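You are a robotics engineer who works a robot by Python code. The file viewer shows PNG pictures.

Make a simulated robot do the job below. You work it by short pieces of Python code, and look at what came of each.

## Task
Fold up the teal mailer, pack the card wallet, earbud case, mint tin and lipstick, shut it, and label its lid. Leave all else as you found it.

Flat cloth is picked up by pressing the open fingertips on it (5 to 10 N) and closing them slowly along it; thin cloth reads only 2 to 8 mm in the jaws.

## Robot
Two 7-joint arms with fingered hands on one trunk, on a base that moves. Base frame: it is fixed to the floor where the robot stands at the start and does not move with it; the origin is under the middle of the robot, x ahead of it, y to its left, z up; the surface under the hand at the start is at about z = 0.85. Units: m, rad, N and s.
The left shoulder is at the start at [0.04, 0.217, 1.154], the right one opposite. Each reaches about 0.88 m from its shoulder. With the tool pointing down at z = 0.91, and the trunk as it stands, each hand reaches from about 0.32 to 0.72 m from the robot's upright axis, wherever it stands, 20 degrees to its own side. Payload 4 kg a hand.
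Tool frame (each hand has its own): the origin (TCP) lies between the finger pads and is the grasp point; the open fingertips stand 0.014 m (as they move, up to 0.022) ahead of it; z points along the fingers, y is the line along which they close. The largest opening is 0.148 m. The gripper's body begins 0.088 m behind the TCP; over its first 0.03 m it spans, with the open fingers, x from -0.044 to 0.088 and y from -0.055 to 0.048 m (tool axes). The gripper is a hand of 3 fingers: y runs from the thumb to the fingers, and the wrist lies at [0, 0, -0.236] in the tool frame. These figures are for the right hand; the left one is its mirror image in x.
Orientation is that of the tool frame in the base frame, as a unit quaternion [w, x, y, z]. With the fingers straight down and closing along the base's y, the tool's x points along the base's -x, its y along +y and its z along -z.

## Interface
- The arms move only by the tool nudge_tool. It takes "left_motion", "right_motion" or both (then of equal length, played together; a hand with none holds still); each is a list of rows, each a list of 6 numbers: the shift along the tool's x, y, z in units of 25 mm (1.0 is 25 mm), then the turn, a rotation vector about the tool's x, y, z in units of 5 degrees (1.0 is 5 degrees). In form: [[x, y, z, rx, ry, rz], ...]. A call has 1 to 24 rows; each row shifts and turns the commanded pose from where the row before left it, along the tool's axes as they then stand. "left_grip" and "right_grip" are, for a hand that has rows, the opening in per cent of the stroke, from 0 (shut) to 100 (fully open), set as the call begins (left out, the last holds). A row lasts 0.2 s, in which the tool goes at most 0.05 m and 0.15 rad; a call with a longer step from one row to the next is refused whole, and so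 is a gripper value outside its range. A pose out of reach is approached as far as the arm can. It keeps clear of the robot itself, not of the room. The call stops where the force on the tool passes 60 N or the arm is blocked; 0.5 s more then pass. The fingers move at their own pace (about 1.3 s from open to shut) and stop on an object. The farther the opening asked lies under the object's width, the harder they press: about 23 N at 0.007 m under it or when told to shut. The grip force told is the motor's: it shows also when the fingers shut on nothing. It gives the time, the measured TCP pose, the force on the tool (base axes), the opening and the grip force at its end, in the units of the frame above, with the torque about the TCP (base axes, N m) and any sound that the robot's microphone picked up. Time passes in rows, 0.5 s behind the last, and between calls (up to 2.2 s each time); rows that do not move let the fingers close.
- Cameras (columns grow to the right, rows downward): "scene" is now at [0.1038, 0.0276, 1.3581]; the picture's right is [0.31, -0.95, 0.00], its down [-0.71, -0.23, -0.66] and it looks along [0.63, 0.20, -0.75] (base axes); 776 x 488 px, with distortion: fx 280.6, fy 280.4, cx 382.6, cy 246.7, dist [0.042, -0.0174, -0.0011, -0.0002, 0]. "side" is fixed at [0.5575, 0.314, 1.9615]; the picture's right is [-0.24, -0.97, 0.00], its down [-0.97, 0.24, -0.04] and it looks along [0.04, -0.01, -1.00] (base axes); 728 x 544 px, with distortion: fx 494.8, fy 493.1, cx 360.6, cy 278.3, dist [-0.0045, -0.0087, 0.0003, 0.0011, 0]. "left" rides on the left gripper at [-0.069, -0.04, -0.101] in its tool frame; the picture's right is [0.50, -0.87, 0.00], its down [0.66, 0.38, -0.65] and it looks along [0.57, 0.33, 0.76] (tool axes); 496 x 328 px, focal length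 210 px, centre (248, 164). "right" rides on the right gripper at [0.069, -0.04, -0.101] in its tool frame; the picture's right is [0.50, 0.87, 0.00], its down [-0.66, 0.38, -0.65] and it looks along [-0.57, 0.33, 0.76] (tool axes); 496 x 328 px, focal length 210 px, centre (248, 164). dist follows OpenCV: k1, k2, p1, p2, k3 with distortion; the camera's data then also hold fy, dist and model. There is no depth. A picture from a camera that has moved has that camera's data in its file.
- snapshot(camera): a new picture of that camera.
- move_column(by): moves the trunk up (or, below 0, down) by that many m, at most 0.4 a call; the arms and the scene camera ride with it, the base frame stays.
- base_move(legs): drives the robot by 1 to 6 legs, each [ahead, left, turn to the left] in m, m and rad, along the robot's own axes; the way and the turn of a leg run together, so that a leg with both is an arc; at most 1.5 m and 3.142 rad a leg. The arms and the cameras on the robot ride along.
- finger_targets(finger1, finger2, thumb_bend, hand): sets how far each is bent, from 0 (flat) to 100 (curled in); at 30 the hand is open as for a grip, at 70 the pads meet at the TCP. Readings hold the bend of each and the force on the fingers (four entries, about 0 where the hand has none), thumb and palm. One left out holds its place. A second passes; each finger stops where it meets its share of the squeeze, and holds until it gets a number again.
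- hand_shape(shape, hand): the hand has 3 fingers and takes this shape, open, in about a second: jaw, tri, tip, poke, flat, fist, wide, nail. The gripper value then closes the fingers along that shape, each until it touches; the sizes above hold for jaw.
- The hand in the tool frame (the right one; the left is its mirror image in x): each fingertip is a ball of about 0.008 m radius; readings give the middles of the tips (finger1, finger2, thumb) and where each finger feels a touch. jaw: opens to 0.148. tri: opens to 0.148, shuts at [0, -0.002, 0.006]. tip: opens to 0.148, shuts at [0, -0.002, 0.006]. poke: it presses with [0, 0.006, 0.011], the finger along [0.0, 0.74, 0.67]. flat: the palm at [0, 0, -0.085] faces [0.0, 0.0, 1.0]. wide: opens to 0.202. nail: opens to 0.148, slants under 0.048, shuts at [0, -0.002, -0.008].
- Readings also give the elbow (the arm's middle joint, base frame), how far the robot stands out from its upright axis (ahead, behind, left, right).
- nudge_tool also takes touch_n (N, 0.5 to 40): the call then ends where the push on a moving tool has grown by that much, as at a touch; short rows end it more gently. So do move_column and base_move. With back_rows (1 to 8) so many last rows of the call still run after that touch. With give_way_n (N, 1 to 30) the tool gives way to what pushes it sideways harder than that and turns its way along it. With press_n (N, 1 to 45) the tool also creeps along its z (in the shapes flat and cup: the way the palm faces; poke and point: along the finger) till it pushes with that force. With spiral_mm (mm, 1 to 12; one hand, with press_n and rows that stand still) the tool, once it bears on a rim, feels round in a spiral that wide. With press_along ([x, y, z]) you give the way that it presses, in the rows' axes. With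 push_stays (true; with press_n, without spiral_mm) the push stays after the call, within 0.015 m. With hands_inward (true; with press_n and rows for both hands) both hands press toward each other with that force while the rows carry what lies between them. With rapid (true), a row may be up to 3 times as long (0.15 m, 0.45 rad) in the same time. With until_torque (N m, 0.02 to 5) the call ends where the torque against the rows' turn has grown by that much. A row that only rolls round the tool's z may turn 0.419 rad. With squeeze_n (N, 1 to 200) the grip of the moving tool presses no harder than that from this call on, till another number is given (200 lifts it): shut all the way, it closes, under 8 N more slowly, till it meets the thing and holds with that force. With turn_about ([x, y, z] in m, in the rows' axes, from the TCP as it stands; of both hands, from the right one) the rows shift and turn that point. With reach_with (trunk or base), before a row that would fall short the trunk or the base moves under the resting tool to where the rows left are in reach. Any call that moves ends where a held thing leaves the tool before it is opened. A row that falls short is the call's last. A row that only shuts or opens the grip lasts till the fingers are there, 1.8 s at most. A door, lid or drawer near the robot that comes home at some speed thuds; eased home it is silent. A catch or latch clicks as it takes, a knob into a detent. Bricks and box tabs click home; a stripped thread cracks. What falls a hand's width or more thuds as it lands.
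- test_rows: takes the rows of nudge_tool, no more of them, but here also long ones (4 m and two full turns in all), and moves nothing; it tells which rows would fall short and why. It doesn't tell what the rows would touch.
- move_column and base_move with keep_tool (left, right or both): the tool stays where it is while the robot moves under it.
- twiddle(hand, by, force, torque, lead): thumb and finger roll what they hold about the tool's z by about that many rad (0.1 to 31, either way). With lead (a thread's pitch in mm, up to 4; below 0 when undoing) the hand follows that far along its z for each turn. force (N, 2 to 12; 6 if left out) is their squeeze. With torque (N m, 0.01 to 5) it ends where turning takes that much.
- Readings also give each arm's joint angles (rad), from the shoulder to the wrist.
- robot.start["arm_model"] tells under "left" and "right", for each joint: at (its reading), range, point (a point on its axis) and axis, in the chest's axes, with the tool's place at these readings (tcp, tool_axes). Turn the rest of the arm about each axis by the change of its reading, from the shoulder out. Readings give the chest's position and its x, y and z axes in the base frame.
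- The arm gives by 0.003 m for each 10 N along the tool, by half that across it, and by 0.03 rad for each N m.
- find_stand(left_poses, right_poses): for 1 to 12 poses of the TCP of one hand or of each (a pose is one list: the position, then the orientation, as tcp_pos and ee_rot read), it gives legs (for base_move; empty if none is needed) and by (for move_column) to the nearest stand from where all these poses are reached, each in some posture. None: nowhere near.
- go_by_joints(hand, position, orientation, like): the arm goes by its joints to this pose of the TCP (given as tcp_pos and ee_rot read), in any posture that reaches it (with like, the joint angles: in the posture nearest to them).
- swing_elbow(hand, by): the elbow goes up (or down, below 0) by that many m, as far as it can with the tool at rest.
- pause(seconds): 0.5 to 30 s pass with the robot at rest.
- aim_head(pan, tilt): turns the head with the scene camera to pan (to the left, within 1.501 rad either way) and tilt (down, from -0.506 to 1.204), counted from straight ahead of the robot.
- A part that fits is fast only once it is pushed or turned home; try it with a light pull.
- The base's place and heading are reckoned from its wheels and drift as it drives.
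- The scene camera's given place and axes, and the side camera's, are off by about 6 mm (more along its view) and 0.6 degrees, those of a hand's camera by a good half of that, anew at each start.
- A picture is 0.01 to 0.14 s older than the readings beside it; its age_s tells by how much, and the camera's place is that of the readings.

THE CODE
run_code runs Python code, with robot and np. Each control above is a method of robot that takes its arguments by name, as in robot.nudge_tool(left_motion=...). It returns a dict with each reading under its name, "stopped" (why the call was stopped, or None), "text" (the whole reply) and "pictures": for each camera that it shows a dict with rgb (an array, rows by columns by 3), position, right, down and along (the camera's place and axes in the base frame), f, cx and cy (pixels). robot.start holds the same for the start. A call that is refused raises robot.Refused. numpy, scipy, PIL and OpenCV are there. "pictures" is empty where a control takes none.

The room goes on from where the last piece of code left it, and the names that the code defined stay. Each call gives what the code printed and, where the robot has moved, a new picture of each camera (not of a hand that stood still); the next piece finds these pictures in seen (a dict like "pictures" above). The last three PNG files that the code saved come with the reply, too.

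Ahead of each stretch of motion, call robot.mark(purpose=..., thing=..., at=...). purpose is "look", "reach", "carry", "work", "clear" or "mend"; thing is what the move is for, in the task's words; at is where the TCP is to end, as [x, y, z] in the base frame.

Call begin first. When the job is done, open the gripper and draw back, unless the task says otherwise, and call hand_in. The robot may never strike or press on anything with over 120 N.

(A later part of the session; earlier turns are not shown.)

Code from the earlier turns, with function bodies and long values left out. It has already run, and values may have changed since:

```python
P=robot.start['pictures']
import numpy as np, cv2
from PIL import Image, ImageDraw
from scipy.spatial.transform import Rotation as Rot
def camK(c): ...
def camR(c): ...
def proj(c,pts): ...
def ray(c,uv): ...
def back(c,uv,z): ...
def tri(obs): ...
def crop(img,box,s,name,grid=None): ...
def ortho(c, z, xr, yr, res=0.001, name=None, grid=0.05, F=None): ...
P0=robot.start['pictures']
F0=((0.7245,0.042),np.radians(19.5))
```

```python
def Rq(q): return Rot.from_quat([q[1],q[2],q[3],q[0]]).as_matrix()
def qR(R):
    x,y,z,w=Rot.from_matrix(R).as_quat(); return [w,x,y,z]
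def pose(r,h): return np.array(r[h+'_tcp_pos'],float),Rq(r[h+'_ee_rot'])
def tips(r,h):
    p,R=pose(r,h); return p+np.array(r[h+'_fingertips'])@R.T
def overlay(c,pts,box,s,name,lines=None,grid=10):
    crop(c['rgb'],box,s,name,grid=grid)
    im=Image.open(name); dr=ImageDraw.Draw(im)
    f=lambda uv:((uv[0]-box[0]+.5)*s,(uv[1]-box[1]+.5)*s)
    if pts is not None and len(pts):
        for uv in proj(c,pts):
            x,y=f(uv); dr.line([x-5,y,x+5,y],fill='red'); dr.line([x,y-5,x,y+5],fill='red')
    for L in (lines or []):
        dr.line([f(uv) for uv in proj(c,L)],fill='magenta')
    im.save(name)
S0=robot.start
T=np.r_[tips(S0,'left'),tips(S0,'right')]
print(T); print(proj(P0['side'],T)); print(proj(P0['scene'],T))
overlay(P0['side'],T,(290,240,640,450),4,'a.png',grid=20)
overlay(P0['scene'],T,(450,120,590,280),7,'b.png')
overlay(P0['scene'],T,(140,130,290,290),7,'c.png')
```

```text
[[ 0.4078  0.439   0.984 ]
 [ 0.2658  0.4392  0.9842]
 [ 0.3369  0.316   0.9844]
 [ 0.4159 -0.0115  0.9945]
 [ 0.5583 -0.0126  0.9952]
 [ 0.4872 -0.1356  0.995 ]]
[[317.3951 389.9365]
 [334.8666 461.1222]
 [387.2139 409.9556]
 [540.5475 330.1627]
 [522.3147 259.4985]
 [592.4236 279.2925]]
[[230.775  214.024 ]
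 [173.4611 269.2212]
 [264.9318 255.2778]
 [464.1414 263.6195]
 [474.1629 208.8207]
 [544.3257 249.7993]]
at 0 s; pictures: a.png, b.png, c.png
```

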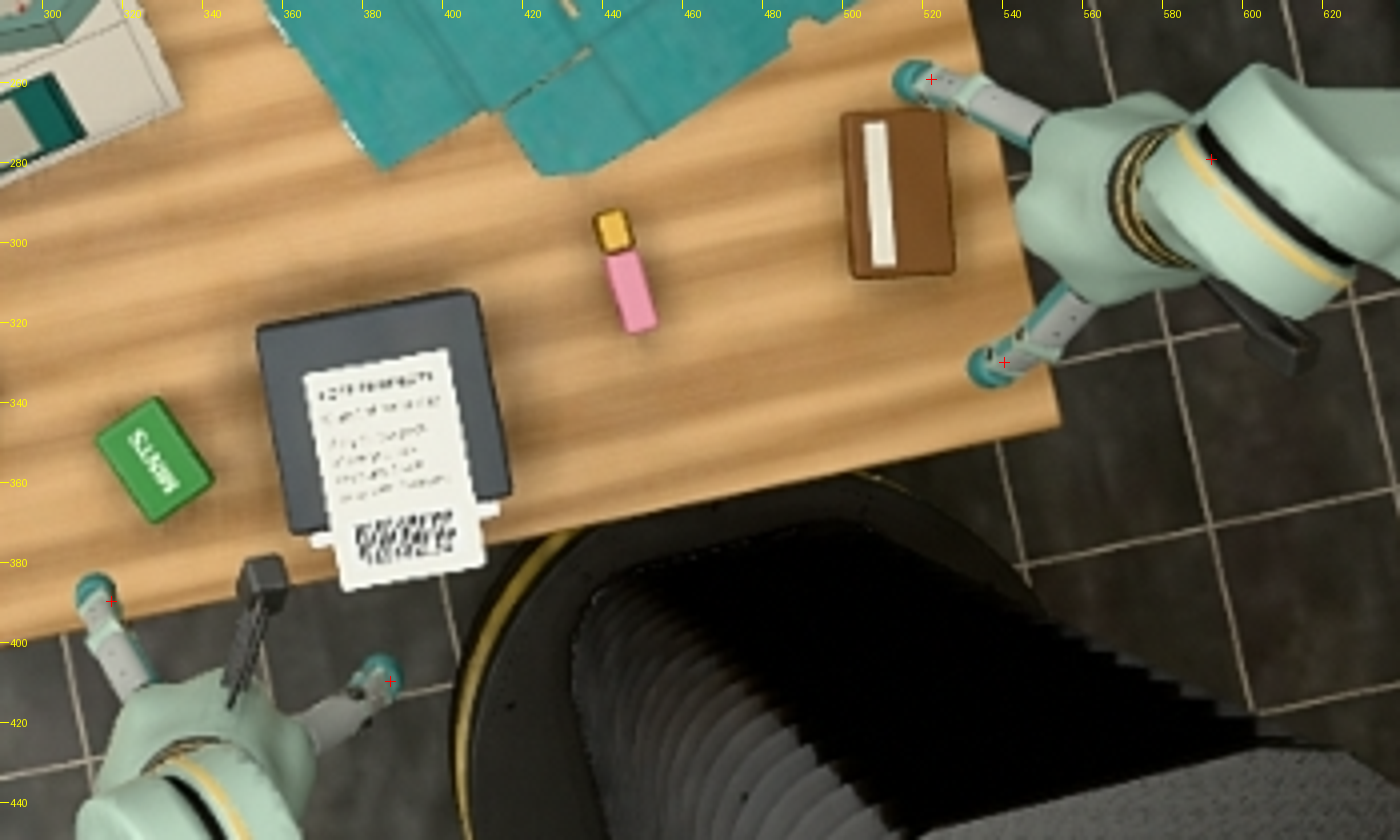

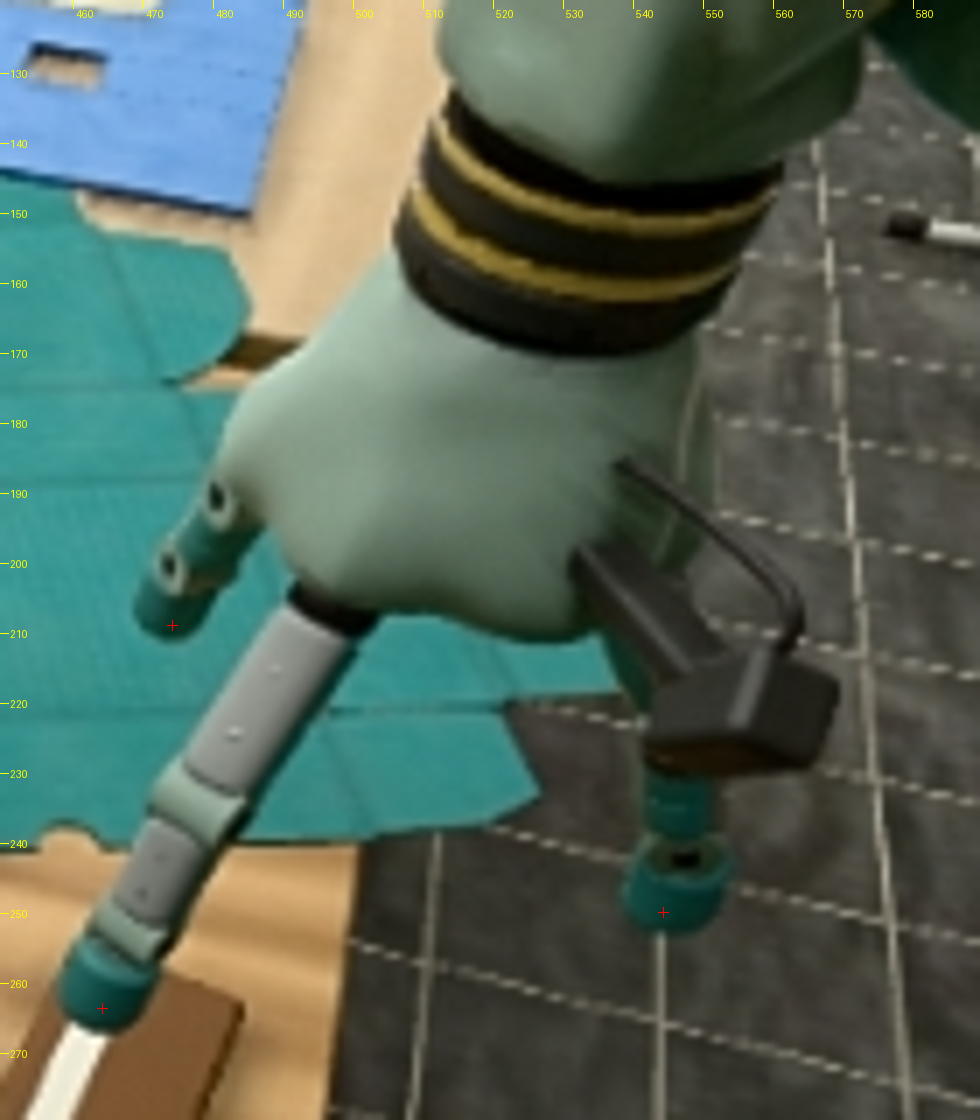

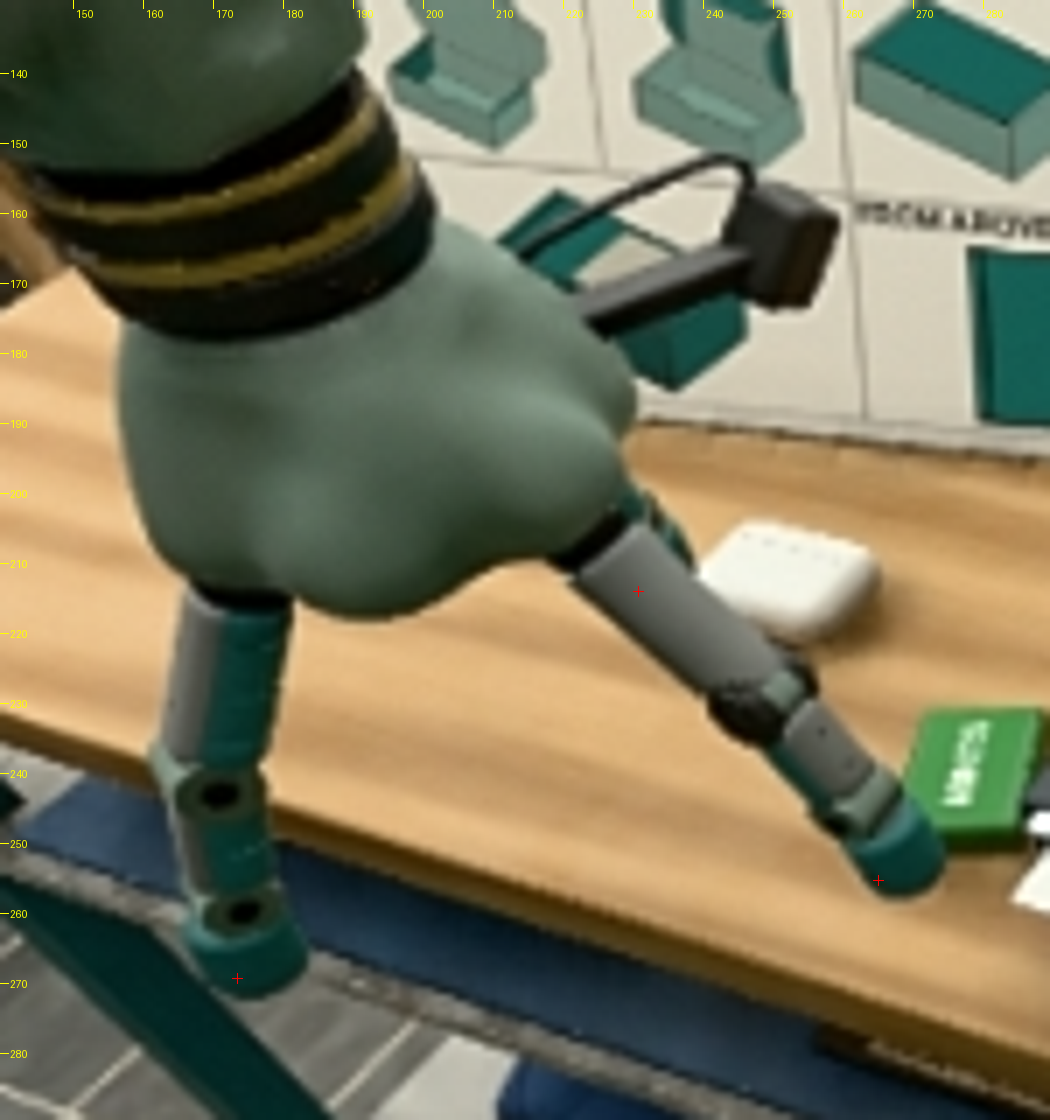

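```python
from scipy.optimize import least_squares
def corr(c,x):
    c=dict(c); R=camR(c)
    c['position']=np.array(c['position'])+x[:3]@R
    R2=Rot.from_rotvec(x[3:6]).as_matrix()@R
    c['right'],c['down'],c['along']=R2; return c
# features on the blank / table (side-ortho base coords)
feat=[(0.722,0.152),(0.656,0.127),(0.793,-0.037),(0.724,-0.065),(0.60,0.0),(0.585,0.25),(0.70,0.29),(0.60,0.18),(0.735,0.228),(0.818,0.183),(0.557,0.145),(0.885,-0.012),(1.0,-0.015),(0.90,0.268),(0.354,-0.083),(0.646,0.35),(0.945,0.222),(0.67,-0.152),(0.778,0.24)]
def patch(c,p,hw):
    im=np.array(ortho(c,0.852,(p[0]-hw,p[0]+hw-1e-6),(p[1]-hw,p[1]+hw-1e-6),res=0.0005,grid=None)).astype(np.float32)
    return cv2.GaussianBlur(im[...,0]-0.5*im[...,2],(0,0),2)
M=[]
for p in feat:
    t=patch(P0['side'],p,0.018); o={'side':proj(P0['side'],[p[0],p[1],0.852])[0]}
    s=''
    for k,off in (('scene',(0.012,-0.004)),('right',(0,-0.003))):
        pp=(p[0]+off[0],p[1]+off[1]); im=patch(P0[k],pp,0.032)
        r=cv2.matchTemplate(im,t,cv2.TM_CCOEFF_NORMED); _,mx,_,l=cv2.minMaxLoc(r)
        d=(-(l[1]-(r.shape[0]-1)/2)*0.0005+off[0],-(l[0]-(r.shape[1]-1)/2)*0.0005+off[1])
        s+=' %s %.2f %s'%(k,mx,np.round(d,4))
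        if mx>0.9: o[k]=proj(P0[k],[p[0]+d[0],p[1]+d[1],0.852])[0]
    print(p,s); M.append(o)
```

```text
(0.722, 0.152)  scene 0.98 [ 0.009 -0.006] right 0.98 [-0.006  -0.0085]
(0.656, 0.127)  scene 0.98 [ 0.009 -0.006] right 0.98 [-0.005  -0.0085]
(0.793, -0.037)  scene 0.36 [0.0215 0.001 ] right 0.98 [-0.0055 -0.0085]
(0.724, -0.065)  scene 0.48 [ 0.0245 -0.011 ] right 0.98 [-0.004  -0.0085]
(0.6, 0.0)  scene 0.99 [ 0.0065 -0.007 ] right 1.00 [-0.005 -0.009]
(0.585, 0.25)  scene 0.93 [ 0.011  -0.0055] right 1.00 [-0.007 -0.008]
(0.7, 0.29)  scene 0.99 [ 0.011 -0.004] right 1.00 [-0.0065 -0.0085]
(0.6, 0.18)  scene 0.99 [ 0.0075 -0.006 ] right 0.99 [-0.007  -0.0085]
(0.735, 0.228)  scene 0.97 [ 0.011 -0.005] right 0.98 [-0.007  -0.0085]
(0.818, 0.183)  scene 0.93 [ 0.0105 -0.0005] right 0.93 [-0.0085 -0.004 ]
(0.557, 0.145)  scene 0.99 [ 0.006 -0.007] right 1.00 [-0.006 -0.008]
(0.885, -0.012)  scene 0.94 [ 0.0145 -0.008 ] right 0.97 [-0.0035 -0.0105]
(1.0, -0.015)  scene 0.98 [ 0.019 -0.007] right 0.99 [-0.005 -0.006]
(0.9, 0.268)  scene 0.98 [ 0.015  -0.0035] right 0.97 [-0.0085 -0.009 ]
(0.354, -0.083)  scene 0.98 [ 0.002  -0.0085] right 0.00 [0.014 0.011]
(0.646, 0.35)  scene 0.94 [ 0.007  -0.0035] right 0.71 [ 0.013  -0.0155]
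(0.945, 0.222)  scene 0.97 [ 0.0125 -0.005 ] right 0.00 [-0.014 -0.017]
(0.67, -0.152)  scene 0.92 [ 0.0115 -0.0075] right 0.87 [-0.002  -0.0045]
(0.778, 0.24)  scene 0.99 [ 0.012  -0.0045] right 0.99 [-0.006  -0.0085]
at 0 s; pictures: none, as the robot has not moved
```

```python
tipobs_side=[(T[0],(313.5,388.0)),(T[2],(384.5,409.0)),(T[3],(537.0,331.0)),(T[4],(517.5,259.3))]
tipobs_scene=[(T[3],(464.6,262.3)),(T[4],(473.6,207.0)),(T[5],(545.5,247.5)),(T[1],(174.7,267.0)),(T[2],(267.5,252.5))]
def res(x):
    cs={k:corr(P0[k],x[6*i:6*i+6]) for i,k in enumerate(('side','scene','right'))}
    z=x[18]; r=[]
    for o in M:
        if len(o)<2: continue
        p=back(cs['side'],[o['side']],z)[0]
        for k in o:
            if k!='side': r+=list((proj(cs[k],p)[0]-o[k])/0.5)
    for p,uv in tipobs_side: r+=list((proj(cs['side'],p)[0]-uv)/0.8)
    for p,uv in tipobs_scene: r+=list((proj(cs['scene'],p)[0]-uv)/2.0)
    for i,s in enumerate((1,1,0.55)):
        r+=list(x[6*i:6*i+3]/(np.array([0.004,0.004,0.007])*s))+list(x[6*i+3:6*i+6]/(0.007*s))
    r.append((z-0.852)/0.01)
    return np.array(r)
x0=np.zeros(19); x0[18]=0.852
sol=least_squares(res,x0,loss='soft_l1'); print(sol.x[:18].reshape(3,6),sol.x[18],np.std(sol.fun))
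CX={'side':sol.x[0:6],'scene':sol.x[6:12],'right':sol.x[12:18],'left':np.zeros(6)}
ZT=sol.x[18]
def cam(c,k): return corr(c,CX[k])
# arm kinematics
AM=robot.start['arm_model']
def fk(h,q,full=False):
    m=AM[h]; R=np.eye(3); t=np.zeros(3); pts=[]; axs=[]
    for i in range(7):
        a=np.array(m['axis'][i]); a=a/np.linalg.norm(a); p=np.array(m['point'][i])
        pts.append(R@p+t); axs.append(R@a)
        Ri=Rot.from_rotvec(a*(q[i]-m['at'][i])).as_matrix()
        t=R@(p-Ri@p)+t; R=R@Ri
    P_=R@np.array(m['tcp'])+t; RR=R@np.array(m['tool_axes']).T
    return (P_,RR,np.array(pts),np.array(axs)) if full else (P_,RR)
for h in ('left','right'):
    p,R=fk(h,S0[h+'_joint angles']); C=np.array(S0['chest axes']).T
    print(h,C@p+S0['chest position'],S0[h+'_tcp_pos'])
    pts=np.array(AM[h]['point']); print(np.linalg.norm(pts[3]-pts[1]),np.linalg.norm(pts[5]-pts[3]),np.linalg.norm(pts[5]-np.array(AM[h]['tcp'])))
ortho(cam(P0['side'],'side'),ZT,(0.3,1.1),(-0.25,0.65),res=0.0007,name='a.png')
```

```text
[[ 0.0019 -0.0006 -0.002   0.0019 -0.0046  0.0033]
 [-0.0006 -0.0008 -0.002   0.0103  0.0021  0.0008]
 [ 0.      0.0017  0.0027  0.0033 -0.     -0.0012]] 0.8524530113974853 0.8201495881662897
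left [0.3354 0.3974 0.9915] [0.3368, 0.3982, 0.9894]
0.3664800267408853 0.27944434150649755 0.23570647000029507
right [ 0.4847 -0.0539  1.0029] [0.4875, -0.0531, 1.0007]
0.36648074983551315 0.27938622013263287 0.23570740336272852
at 0 s; pictures: a.png
```

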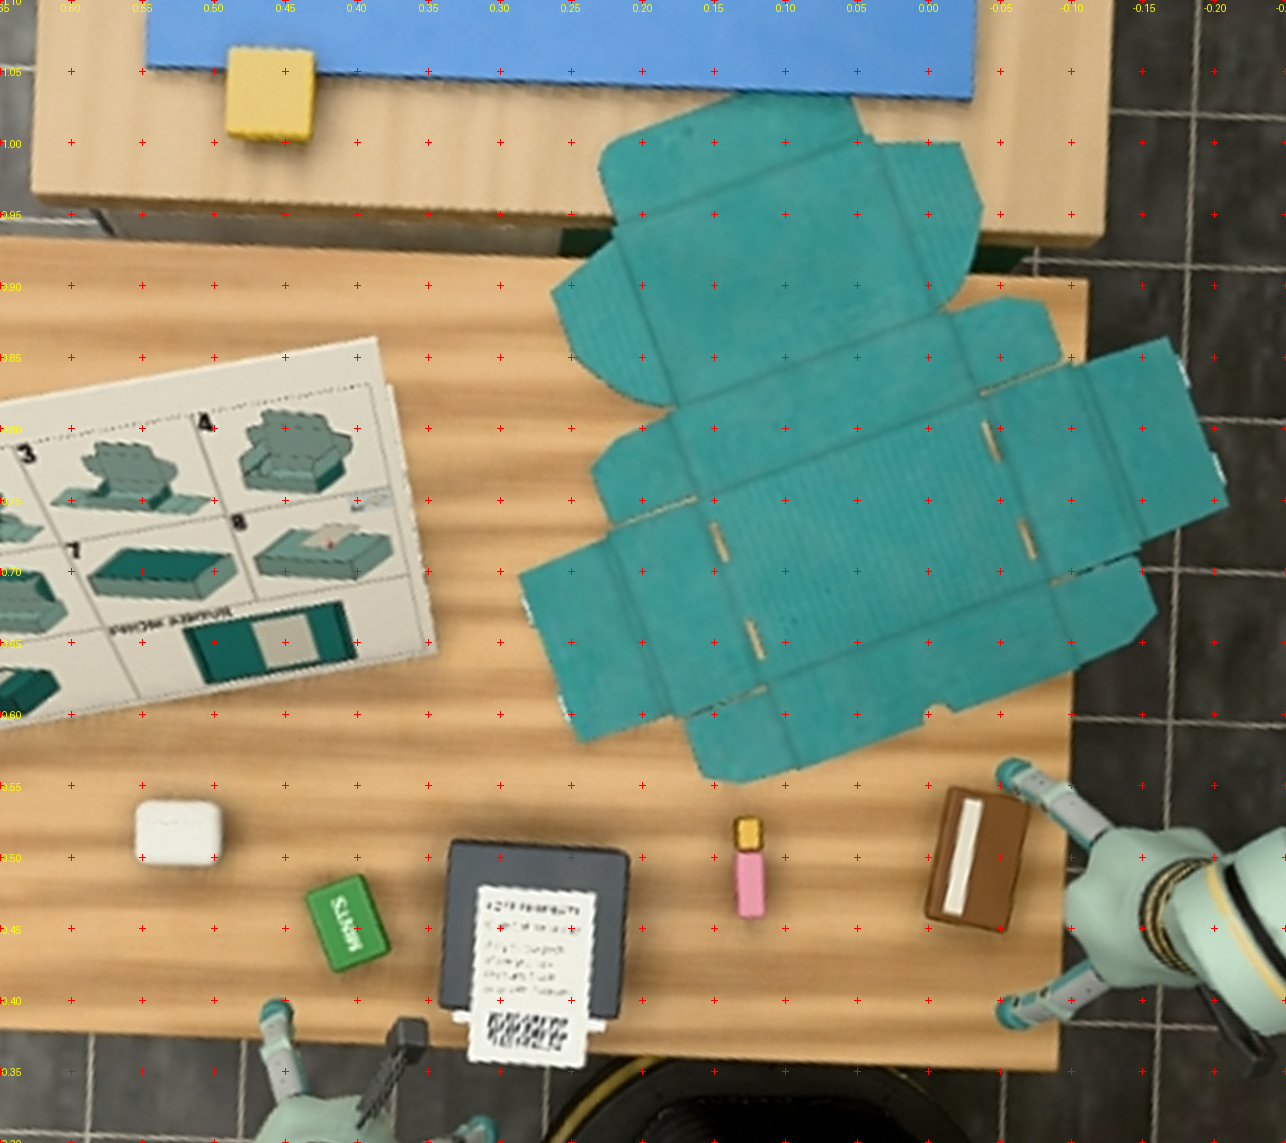

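```python
import time
cs,cc,cr=cam(P0['side'],'side'),cam(P0['scene'],'scene'),cam(P0['right'],'right')
for n,a,b in [('card TR',(293.8,176.8),(337,75)),('card TL',(72,273.7),(175,64.7)),('card BR',(335,266),(336,199.7)),
  ('printer back-left',(353.7,320.7),(312.5,211.7)),('printer back-right',(408.3,311.7),(358,225)),('printer front-right',(417.3,363),(335,260)),
  ('label BL',(365.3,333),(313.7,220.3)),('label BR',(401.3,326.5),(344.3,229.7)),('label FL',(375,387),(284.3,258.3)),('label FR',(410.8,380.3),(317.7,269.7)),
  ('tin a',(328.5,338.5),(289,230.5)),('tin b',(313,349.5),(270.5,231))]:
    print(n,*tri([(cs,a),(cc,b)]))
crop(P0['right']['rgb'],(0,0,496,328),3,'a.png',grid=20)
crop(P0['scene']['rgb'],(60,200,520,400),3,'b.png',grid=20)
```

```text
card TR [0.7918 0.3692 1.1129] [array([ 0.1, -0.1]), array([-0.1,  0. ])]
card TL [0.7198 0.7801 1.113 ] [array([ 0.1, -0.2]), array([-0.2, -0. ])]
card BR [0.644  0.3435 0.8534] [array([ 0.4, -0.4]), array([-0.5,  0.1])]
printer back-left [0.5159 0.3329 0.9216] [array([-0.3,  0.3]), array([ 0.4, -0.1])]
printer back-right [0.5069 0.2169 0.9228] [array([-0.3,  0.2]), array([ 0.3, -0.1])]
printer front-right [0.3991 0.2242 0.9248] [array([ 0.1, -0.1]), array([-0.2,  0. ])]
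label BL [0.4859 0.3146 0.9267] [array([ 0., -0.]), array([-0.,  0.])]
label BR [0.4808 0.2386 0.9263] [array([-0.1,  0.1]), array([ 0.1, -0. ])]
label FL [0.3722 0.3216 0.9241] [array([ 0.2, -0.3]), array([-0.4,  0.1])]
label FR [0.3675 0.2461 0.9243] [array([ 0.1, -0.2]), array([-0.2,  0. ])]
tin a [0.4896 0.3965 0.8644] [array([ 0.1, -0.1]), array([-0.1,  0. ])]
tin b [0.4737 0.4362 0.8656] [array([-0.2,  0.3]), array([ 0.3, -0.1])]
at 0 s; pictures: a.png, b.png
```

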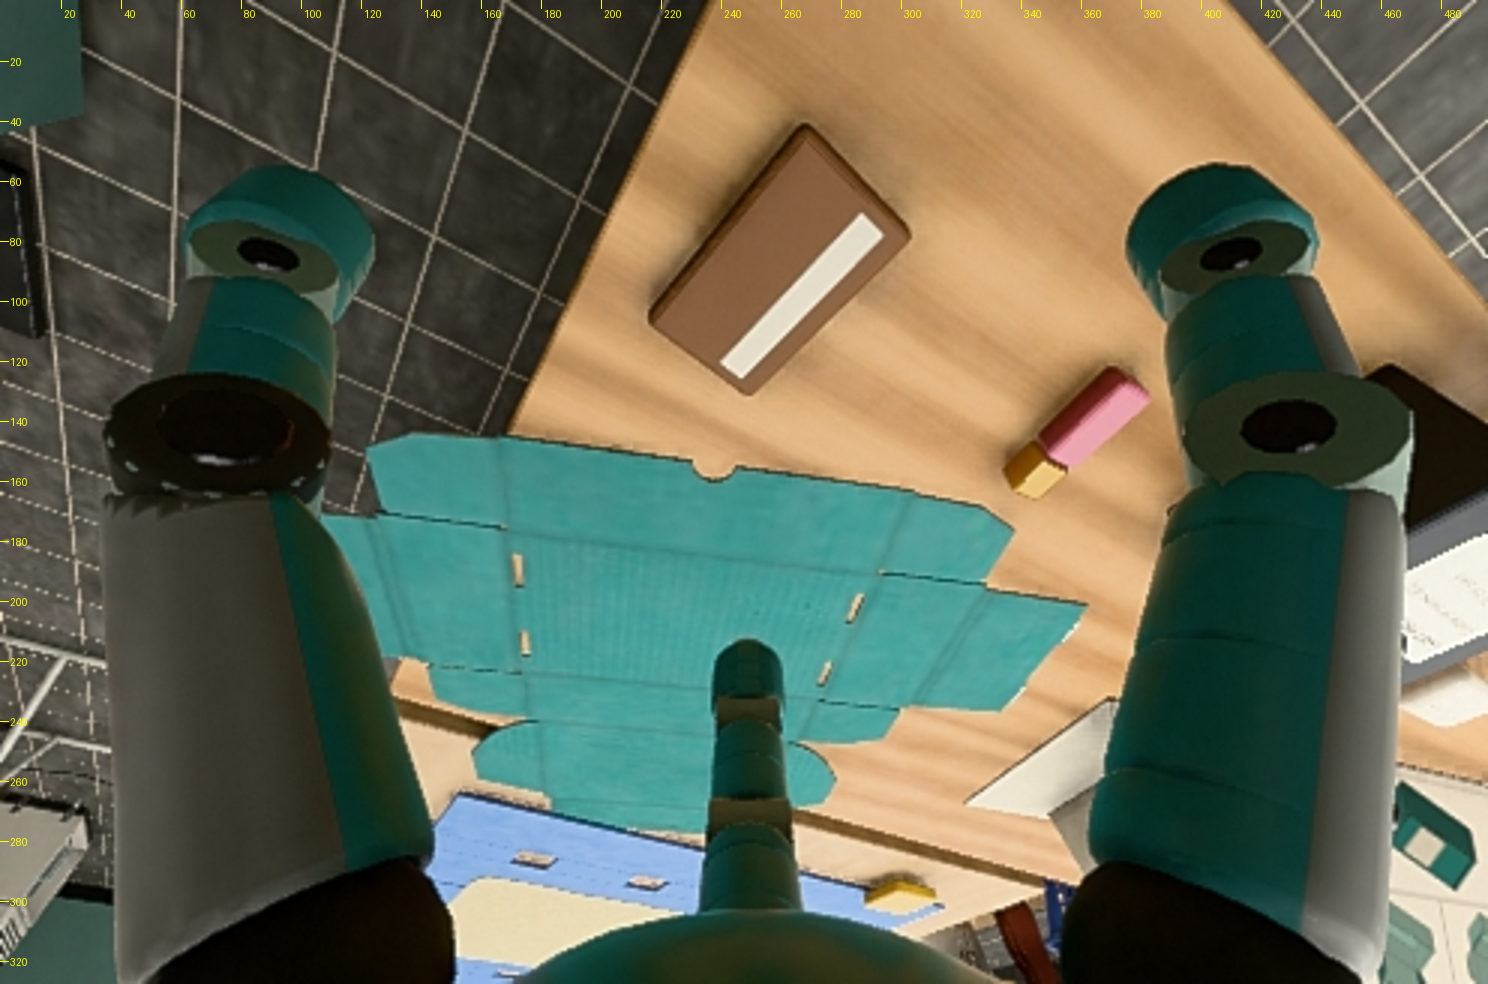

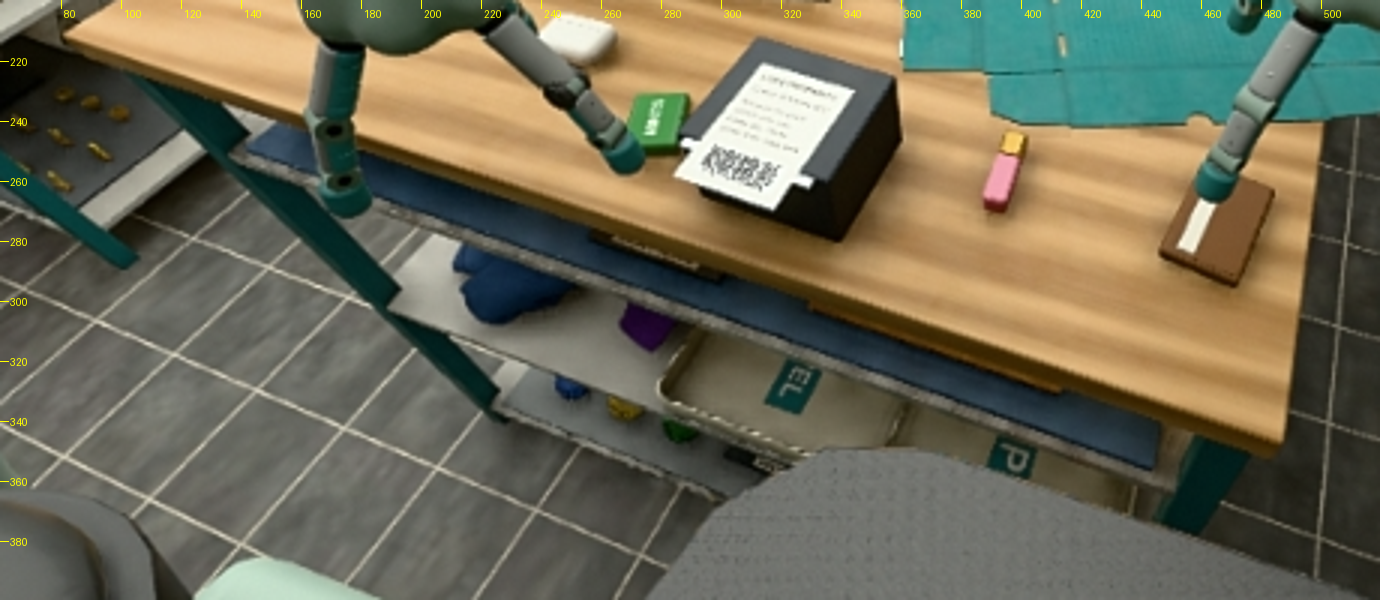

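```python
p,R=pose(S0,'right')
def infinger(uv,rad,off):
    v=ray(cr,[uv])[0]@R; o=(cr['position']-p)@R
    rad=np.array(rad); n=np.array([-rad[1],rad[0],0]); s=np.sign(o@n)
    t=(s*off-o@n)/(v@n); q=o+t*v
    return np.round([q@rad,q[2]],4)
for uv in [(430,141),(410,84),(405,290)]: print(infinger(uv,(0.866,0.5,0),0.0095))
for uv in [(74,141),(89,84),(95,295)]: print(infinger(uv,(0,-1,0),0.0095))
def skew_log(R): return Rot.from_matrix(R).as_rotvec()
def chest(stand):
    x,y,a,dz=stand; Rz=Rot.from_euler('z',a).as_matrix()
    return np.array([x,y,1.1531+dz])+Rz@np.array([0.005,0,0]),Rz
def ik(h,p,R,stand,q0,it=80,margin=0.05):
    c,C=chest(stand); pt=C.T@(np.array(p)-c); Rt=C.T@R
    rg=np.array(AM[h]['range']); lo,hi=rg[:,0]+margin,rg[:,1]-margin; lo=lo.copy(); lo[3]=max(lo[3],0.3)
    q=np.clip(np.array(q0,float),lo,hi)
    for i in range(it):
        P_,RR,pts,axs=fk(h,q,True)
        e=np.r_[pt-P_,0.25*skew_log(Rt@RR.T)]
        if np.linalg.norm(e)<3e-4: break
        J=np.r_[np.cross(axs,P_-pts).T,0.25*axs.T]
        w=np.ones(7)
        for rep in range(3):
            Jw=J*w; dq=w*(Jw.T@np.linalg.solve(Jw@Jw.T+2e-4*np.eye(6),e))
            bad=((q<=lo+1e-6)&(dq<0))|((q>=hi-1e-6)&(dq>0))
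            if not bad.any(): break
            w[bad]=0
        m=np.abs(dq).max(); 
        if m>0.3: dq*=0.3/m
        q=np.clip(q+dq,lo,hi)
    return q,np.linalg.norm(e)
def unit(v): v=np.array(v,float); return v/np.linalg.norm(v)
def frame(z,y):
    z=unit(z); y=np.array(y,float); y=unit(y-z*(y@z)); return np.c_[np.cross(y,z),y,z]
def Rx(d): return Rot.from_euler('x',d,degrees=True).as_matrix()
def Ry(d): return Rot.from_euler('y',d,degrees=True).as_matrix()
def Rz(d): return Rot.from_euler('z',d,degrees=True).as_matrix()
# fit of the blank on the side picture
slots=np.array([[0.036,0.101],[-0.036,0.101],[0.036,-0.101],[-0.036,-0.101]])
BOX=[0.7225,0.039,20.3]
ortho(cs,ZT,(-0.16,0.36),(-0.27,0.27),res=0.0004,name='a.png',F=(BOX[:2],np.radians(BOX[2])),grid=0.02)
```

```text
[ 0.0676 -0.0486]
[ 0.0783 -0.0182]
[ 0.0432 -0.0838]
[ 0.065  -0.0469]
[ 0.0766 -0.0163]
[ 0.0407 -0.0843]
at 0 s; pictures: a.png
```

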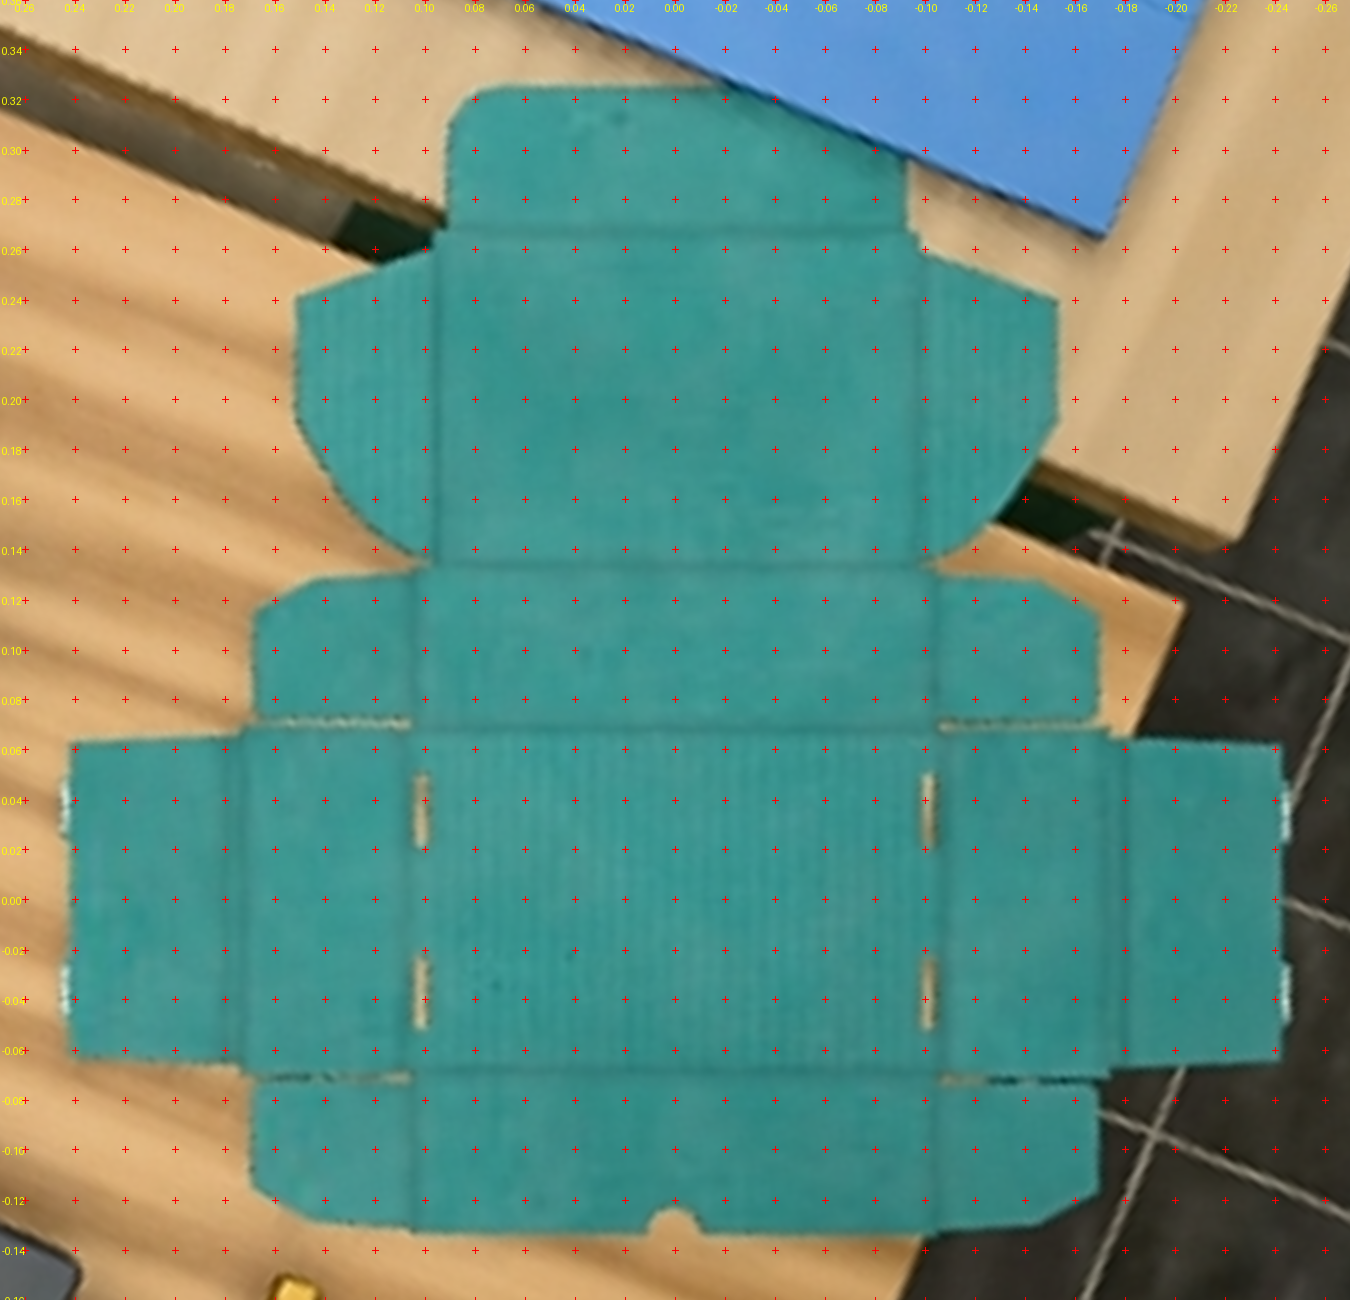

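```python
ZT=0.851; TH=0.002
def Hm(R=np.eye(3),t=(0,0,0)):
    M=np.eye(4); M[:3,:3]=R; M[:3,3]=t; return M
def boxH(B=None):
    B=BOX if B is None else B
    return Hm(Rz(B[2]),(B[0],B[1],ZT))
def bp(p,B=None): return (boxH(B)@np.r_[p,1])[:3]
def bR(R,B=None): return boxH(B)[:3,:3]@R
def tob(p,B=None): return (np.atleast_2d(p)-boxH(B)[:3,3])@boxH(B)[:3,:3]
ANG=dict(front=0,back=0,lid=0,tuck=0,dL=0,dR=0,eFL=0,eFR=0,eBL=0,eBR=0,oL=0,oR=0,rL=0,rR=0,iL=0,iR=0)
def panels(A=None,B=None,H0=None):
    A={**ANG,**(A or {})}; out={}
    H=(boxH(B) if H0 is None else H0)@Hm(t=(0,0,TH/2))
    def add(n,M,poly): out[n]=(M,np.array(poly,float))
    def child(M,at,yaw,ang): return M@Hm(Rz(yaw),(at[0],at[1],0))@Hm(Ry(-ang))
    add('base',H,[(-.0685,-.107),(.0685,-.107),(.0685,.107),(-.0685,.107)])
    wall=[(0,-.1045),(.065,-.1045),(.065,.1045),(0,.1045)]
    Mf=child(H,(-.0685,0),180,A['front']); add('front',Mf,wall)
    Mb=child(H,(.0685,0),0,A['back']); add('back',Mb,wall)
    for n,M,s in (('eFL',Mf,-1),('eFR',Mf,1),('eBL',Mb,1),('eBR',Mb,-1)):
        add(n,child(M,(0,s*.1045),s*90,A[n]),[(d,-s*h) for d,h in[(0,.003),(.065,.003),(.065,.046),(.042,.060),(0,.063)]])
    Ml=child(Mb,(.065,0),0,A['lid']); add('lid',Ml,[(0,-.0955),(.134,-.0955),(.134,.0955),(0,.0955)])
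    add('tuck',child(Ml,(.134,0),0,A['tuck']),[(0,-.092),(.044,-.092),(.054,-.087),(.058,-.077),(.058,.077),(.054,.087),(.044,.092),(0,.092)])
    for n,s in (('dL',1),('dR',-1)):
        add(n,child(Ml,(0,s*.0955),s*90,A[n]),[(d,-s*h) for h,d in[(.002,0),(.004,.01),(.012,.023),(.028,.039),(.06,.057),(.106,.057),(.128,0)]])
    for n,s in (('L',1),('R',-1)):
        Mo=child(H,(0,s*.107),s*90,A['o'+n]); add('o'+n,Mo,[(0,-.0685),(.066,-.0685),(.066,.0685),(0,.0685)])
        Mr=child(Mo,(.066,0),0,A['r'+n]); add('r'+n,Mr,[(0,-.066),(.007,-.066),(.007,.066),(0,.066)])
        add('i'+n,child(Mr,(.007,0),0,A['i'+n]),[(0,-.066),(.062,-.063),(.062,.063),(0,.066)])
    return out
def polys(A=None,B=None,H0=None):
    return {n:np.c_[p,np.zeros(len(p))]@M[:3,:3].T+M[:3,3] for n,(M,p) in panels(A,B,H0).items()}
def outlines(A=None,B=None,H0=None): return [np.r_[p,p[:1]] for p in polys(A,B,H0).values()]
RAD={'right':[unit((.866,.5,0)),unit((-.866,.5,0)),unit((0,-1,0))],'left':[unit((-.866,.5,0)),unit((.866,.5,0)),unit((0,-1,0))]}
def fchain(b):
    a=np.radians([np.interp(b,[0,30,70,100],v) for v in ([0,32,0,0],[0,20,-21,-40],[0,11,-47,-85])])
    L=[.055,.033,.0225]; r=[.037]; z=[-.095]
    for l,t in zip(L,a): r.append(r[-1]+l*np.sin(t)); z.append(z[-1]+l*np.cos(t))
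    return np.array(r),np.array(z)
def tipT(h,i,b):
    r,z=fchain(b); return RAD[h][i]*r[-1]+np.array([0,0,z[-1]])
def spheres(h,p,R,bends):
    S=[];N=[]
    for i,b in enumerate(bends):
        r,z=fchain(b); C=np.outer(r,RAD[h][i])+np.outer(z,[0,0,1])
        for k in range(3):
            for t in np.linspace(0,1,(8,5,4)[k])[:-1]: S.append(np.r_[C[k]+t*(C[k+1]-C[k]),(.011,.010,.009)[k]]); N.append('f%d'%i)
        S.append(np.r_[C[3],.008]); N.append('t%d'%i)
    for z in (-.102,-.122):
        for a in range(0,360,30): S.append([.033*np.cos(np.radians(a)),.033*np.sin(np.radians(a)),z,.016]); N.append('palm')
    S.append([0,0,-.102,.016]); N.append('palm')
    for z,r in ((-.15,.042),(-.18,.044),(-.21,.05),(-.236,.055)): S.append([0,0,z,r]); N.append('wrist')
    sx=1 if h=='right' else -1
    S.append([sx*.073,-.042,-.106,.017]); N.append('cam'); S.append([sx*.052,-.03,-.115,.012]); N.append('cam')
    S=np.array(S); S[:,:3]=p+S[:,:3]@R.T
    return S,np.array(N)
def dpoly(P3,M,poly):
    q=(P3-M[:3,3])@M[:3,:3]; xy=q[:,:2]; a=poly; b=np.roll(poly,-1,0); e=b-a
    t=np.clip(((xy[:,None]-a)*e).sum(2)/(e*e).sum(1),0,1); d=np.linalg.norm(xy[:,None]-a-t[...,None]*e,axis=2).min(1)
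    cr_=e[:,0]*(xy[:,None,1]-a[:,1])-e[:,1]*(xy[:,None,0]-a[:,0]); ins=(cr_>=0).all(1)|(cr_<=0).all(1)
    return np.hypot(np.where(ins,0,d),q[:,2])
def dbox(P3,c,hs,yaw):
    q=np.abs((P3-np.array(c))@Rz(yaw))-np.array(hs); return np.linalg.norm(np.maximum(q,0),axis=1)+np.minimum(q.max(1),0)
OBS={'table':((0.649,0.414,ZT-0.015),(0.277,0.515,0.015),-2.3),'table2':((1.3,0.26,ZT-0.015),(0.355,0.372,0.015),-2.3),
     'printer':((0.457,0.279,ZT+0.036),(0.056,0.06,0.037),-4),'label':((0.426,0.28,0.924),(0.058,0.04,0.002),-4),
     'wallet':((0.498,-0.033,ZT+0.006),(0.047,0.028,0.006),-10),'lipstick':((0.493,0.126,ZT+.009),(0.035,0.01,0.009),2)}
cBR,cTR,cTL=np.array([0.644,0.3435,0.851]),np.array([0.7918,0.3692,1.1129]),np.array([0.7198,0.7801,1.113])
ex=unit(cTL-cTR); ey=unit((cTR-cBR)-ex*((cTR-cBR)@ex)); CARD=(Hm(np.c_[ex,ey,np.cross(ex,ey)],cBR),np.array([(0,0),(.418,0),(.418,.302),(0,.302)]))
def clear(h,p,R,bends,A=None,B=None,other=None,lim=0.012,H0=None):
    S,N=spheres(h,p,R,bends); out={}
    def put(n,d):
        for nm in set(N[d<lim]): out[nm+'-'+n]=round(1000*d[N==nm].min())
    for n,(M,poly) in panels(A,B,H0).items(): put(n,dpoly(S[:,:3],M,poly)-S[:,3]-TH/2)
    for n,o in OBS.items(): put(n,dbox(S[:,:3],*o)-S[:,3])
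    put('card',dpoly(S[:,:3],*CARD)-S[:,3]-0.002)
    if other is not None:
        S2,_=spheres(*other); put('other',(np.linalg.norm(S[:,None,:3]-S2[None,:,:3],axis=2)-S2[:,3]).min(1)-S[:,3])
    return dict(sorted(out.items(),key=lambda kv:kv[1]))
print([tipT('right',2,b) for b in (0,30,50,70)])
B1=[0.69,-0.03,-2.3]
def at(h,i,b,pb,Rb,B=None):
    R=bR(Rb,B); return bp(pb,B)-R@tipT(h,i,b),R
R0=frame((0,1,0),(0,0,1))
def backpose(th,yaw=0,B=B1,s=0.05):
    Rw=Ry(-th); pb=np.array([.0685,-.092,0.001])+Rw@np.array([s,0,-.011])
    return at('right',0,0,pb,Rw@Rz(-yaw)@R0,B)
rng=np.random.default_rng(0)
for stand in [(0.06,-0.03,0,-0.1),(0.065,-0.08,0.26,-0.1),(0.07,-0.12,0.35,-0.1),(0.08,-0.17,0.35,-0.1),(0.11,-0.25,0.35,-0.1),(0.11,-0.25,0.35,0)]:
    q=np.array(S0['right_joint angles']); s=''
    for th,yaw in ((0,10),(30,5),(60,0),(90,0),(120,0)):
        p,R=backpose(th,yaw); q,e=ik('right',p,R,stand,q,200); s+=' %.3f'%e
        if th in(0,120): s+=str(np.round(q,2))
    print(stand,s)
```

```text
[array([ 0.    , -0.037 ,  0.0155]), array([ 0.    , -0.0817,  0.0047]), array([ 0.    , -0.0449,  0.0123]), array([ 0.    , -0.0087,  0.0062])]
(0.06, -0.03, 0, -0.1)  0.064[ 1.17  0.28 -0.98  0.3  -0.95  1.45  0.92] 0.076 0.067 0.037 0.005[ 1.39  0.33 -1.62  0.3  -0.55  1.87 -1.31]
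(0.065, -0.08, 0.26, -0.1)  0.019[ 1.08  0.48 -0.75  0.3  -1.09  1.58  0.85] 0.031 0.021 0.000 0.000[ 1.03  0.78 -0.85  1.05 -0.9   1.37 -0.83]
(0.07, -0.12, 0.35, -0.1)  0.001[ 1.05  0.51 -0.64  0.3  -1.16  1.6   0.84] 0.013 0.003 0.000 0.000[ 0.83  0.79 -0.51  1.23 -1.13  1.3  -0.63]
(0.08, -0.17, 0.35, -0.1)  0.000[ 0.94  0.5  -0.55  0.59 -1.17  1.36  1.04] 0.003 0.000 0.000 0.000[ 0.8   0.68 -0.43  1.31 -1.28  1.23 -0.49]
(0.11, -0.25, 0.35, -0.1)  0.000[ 0.83  0.42 -0.49  0.88 -1.25  1.09  1.29] 0.000 0.000 0.000 0.000[ 0.77  0.54 -0.43  1.45 -1.45  1.08 -0.28]
(0.11, -0.25, 0.35, 0)  0.006[ 0.91  0.27 -0.54  0.3  -1.14  1.35  0.75] 0.013 0.000 0.000 0.000[ 0.68  0.52 -0.53  1.28 -1.25  1.06 -0.62]
at 0 s; pictures: none, as the robot has not moved
```

```python
print(back(cs,[(610,107),(643,257)],0.0)); print(back(cc,[(611,323),(631,470),(614,258),(625,305)],0.0))
print(tri([(cs,(610,107)),(cc,(611,323))]),tri([(cs,(643,257)),(cc,(631,470))]))
print(tri([(cs,(720,22)),(cc,(742,200))]))
print('leg',back(cc,[(450,375),(464,378)],0.6), back(cc,[(477,349),(460,346)],0.82))
crop(P0['scene']['rgb'],(480,100,776,488),3,'a.png',grid=20)
crop(P0['side']['rgb'],(480,0,728,544),2.5,'b.png',grid=20)
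```

```text
[[ 1.0707 -0.8648 -0.    ]
 [ 0.4489 -0.8322 -0.    ]]
[[ 1.0933 -0.8728  0.    ]
 [ 0.4584 -0.8321  0.    ]
 [ 1.5712 -0.9694  0.    ]
 [ 1.2313 -0.9618  0.    ]]
(array([ 1.0583, -0.8389,  0.0473]), [array([ 0.6, -0.1]), array([-0.6, -0.1])]) (array([ 0.4506, -0.8141,  0.0298]), [array([-0.2,  0. ]), array([0.2, 0.1])])
(array([ 0.9835, -0.6916,  0.8445]), [array([10.4, -1.3]), array([-11.3,   0.4])])
leg [[ 0.3702 -0.0648  0.6   ]
 [ 0.3742 -0.0994  0.6   ]] [[ 0.3563 -0.0796  0.82  ]
 [ 0.3519 -0.048   0.82  ]]
at 0 s; pictures: a.png, b.png
```

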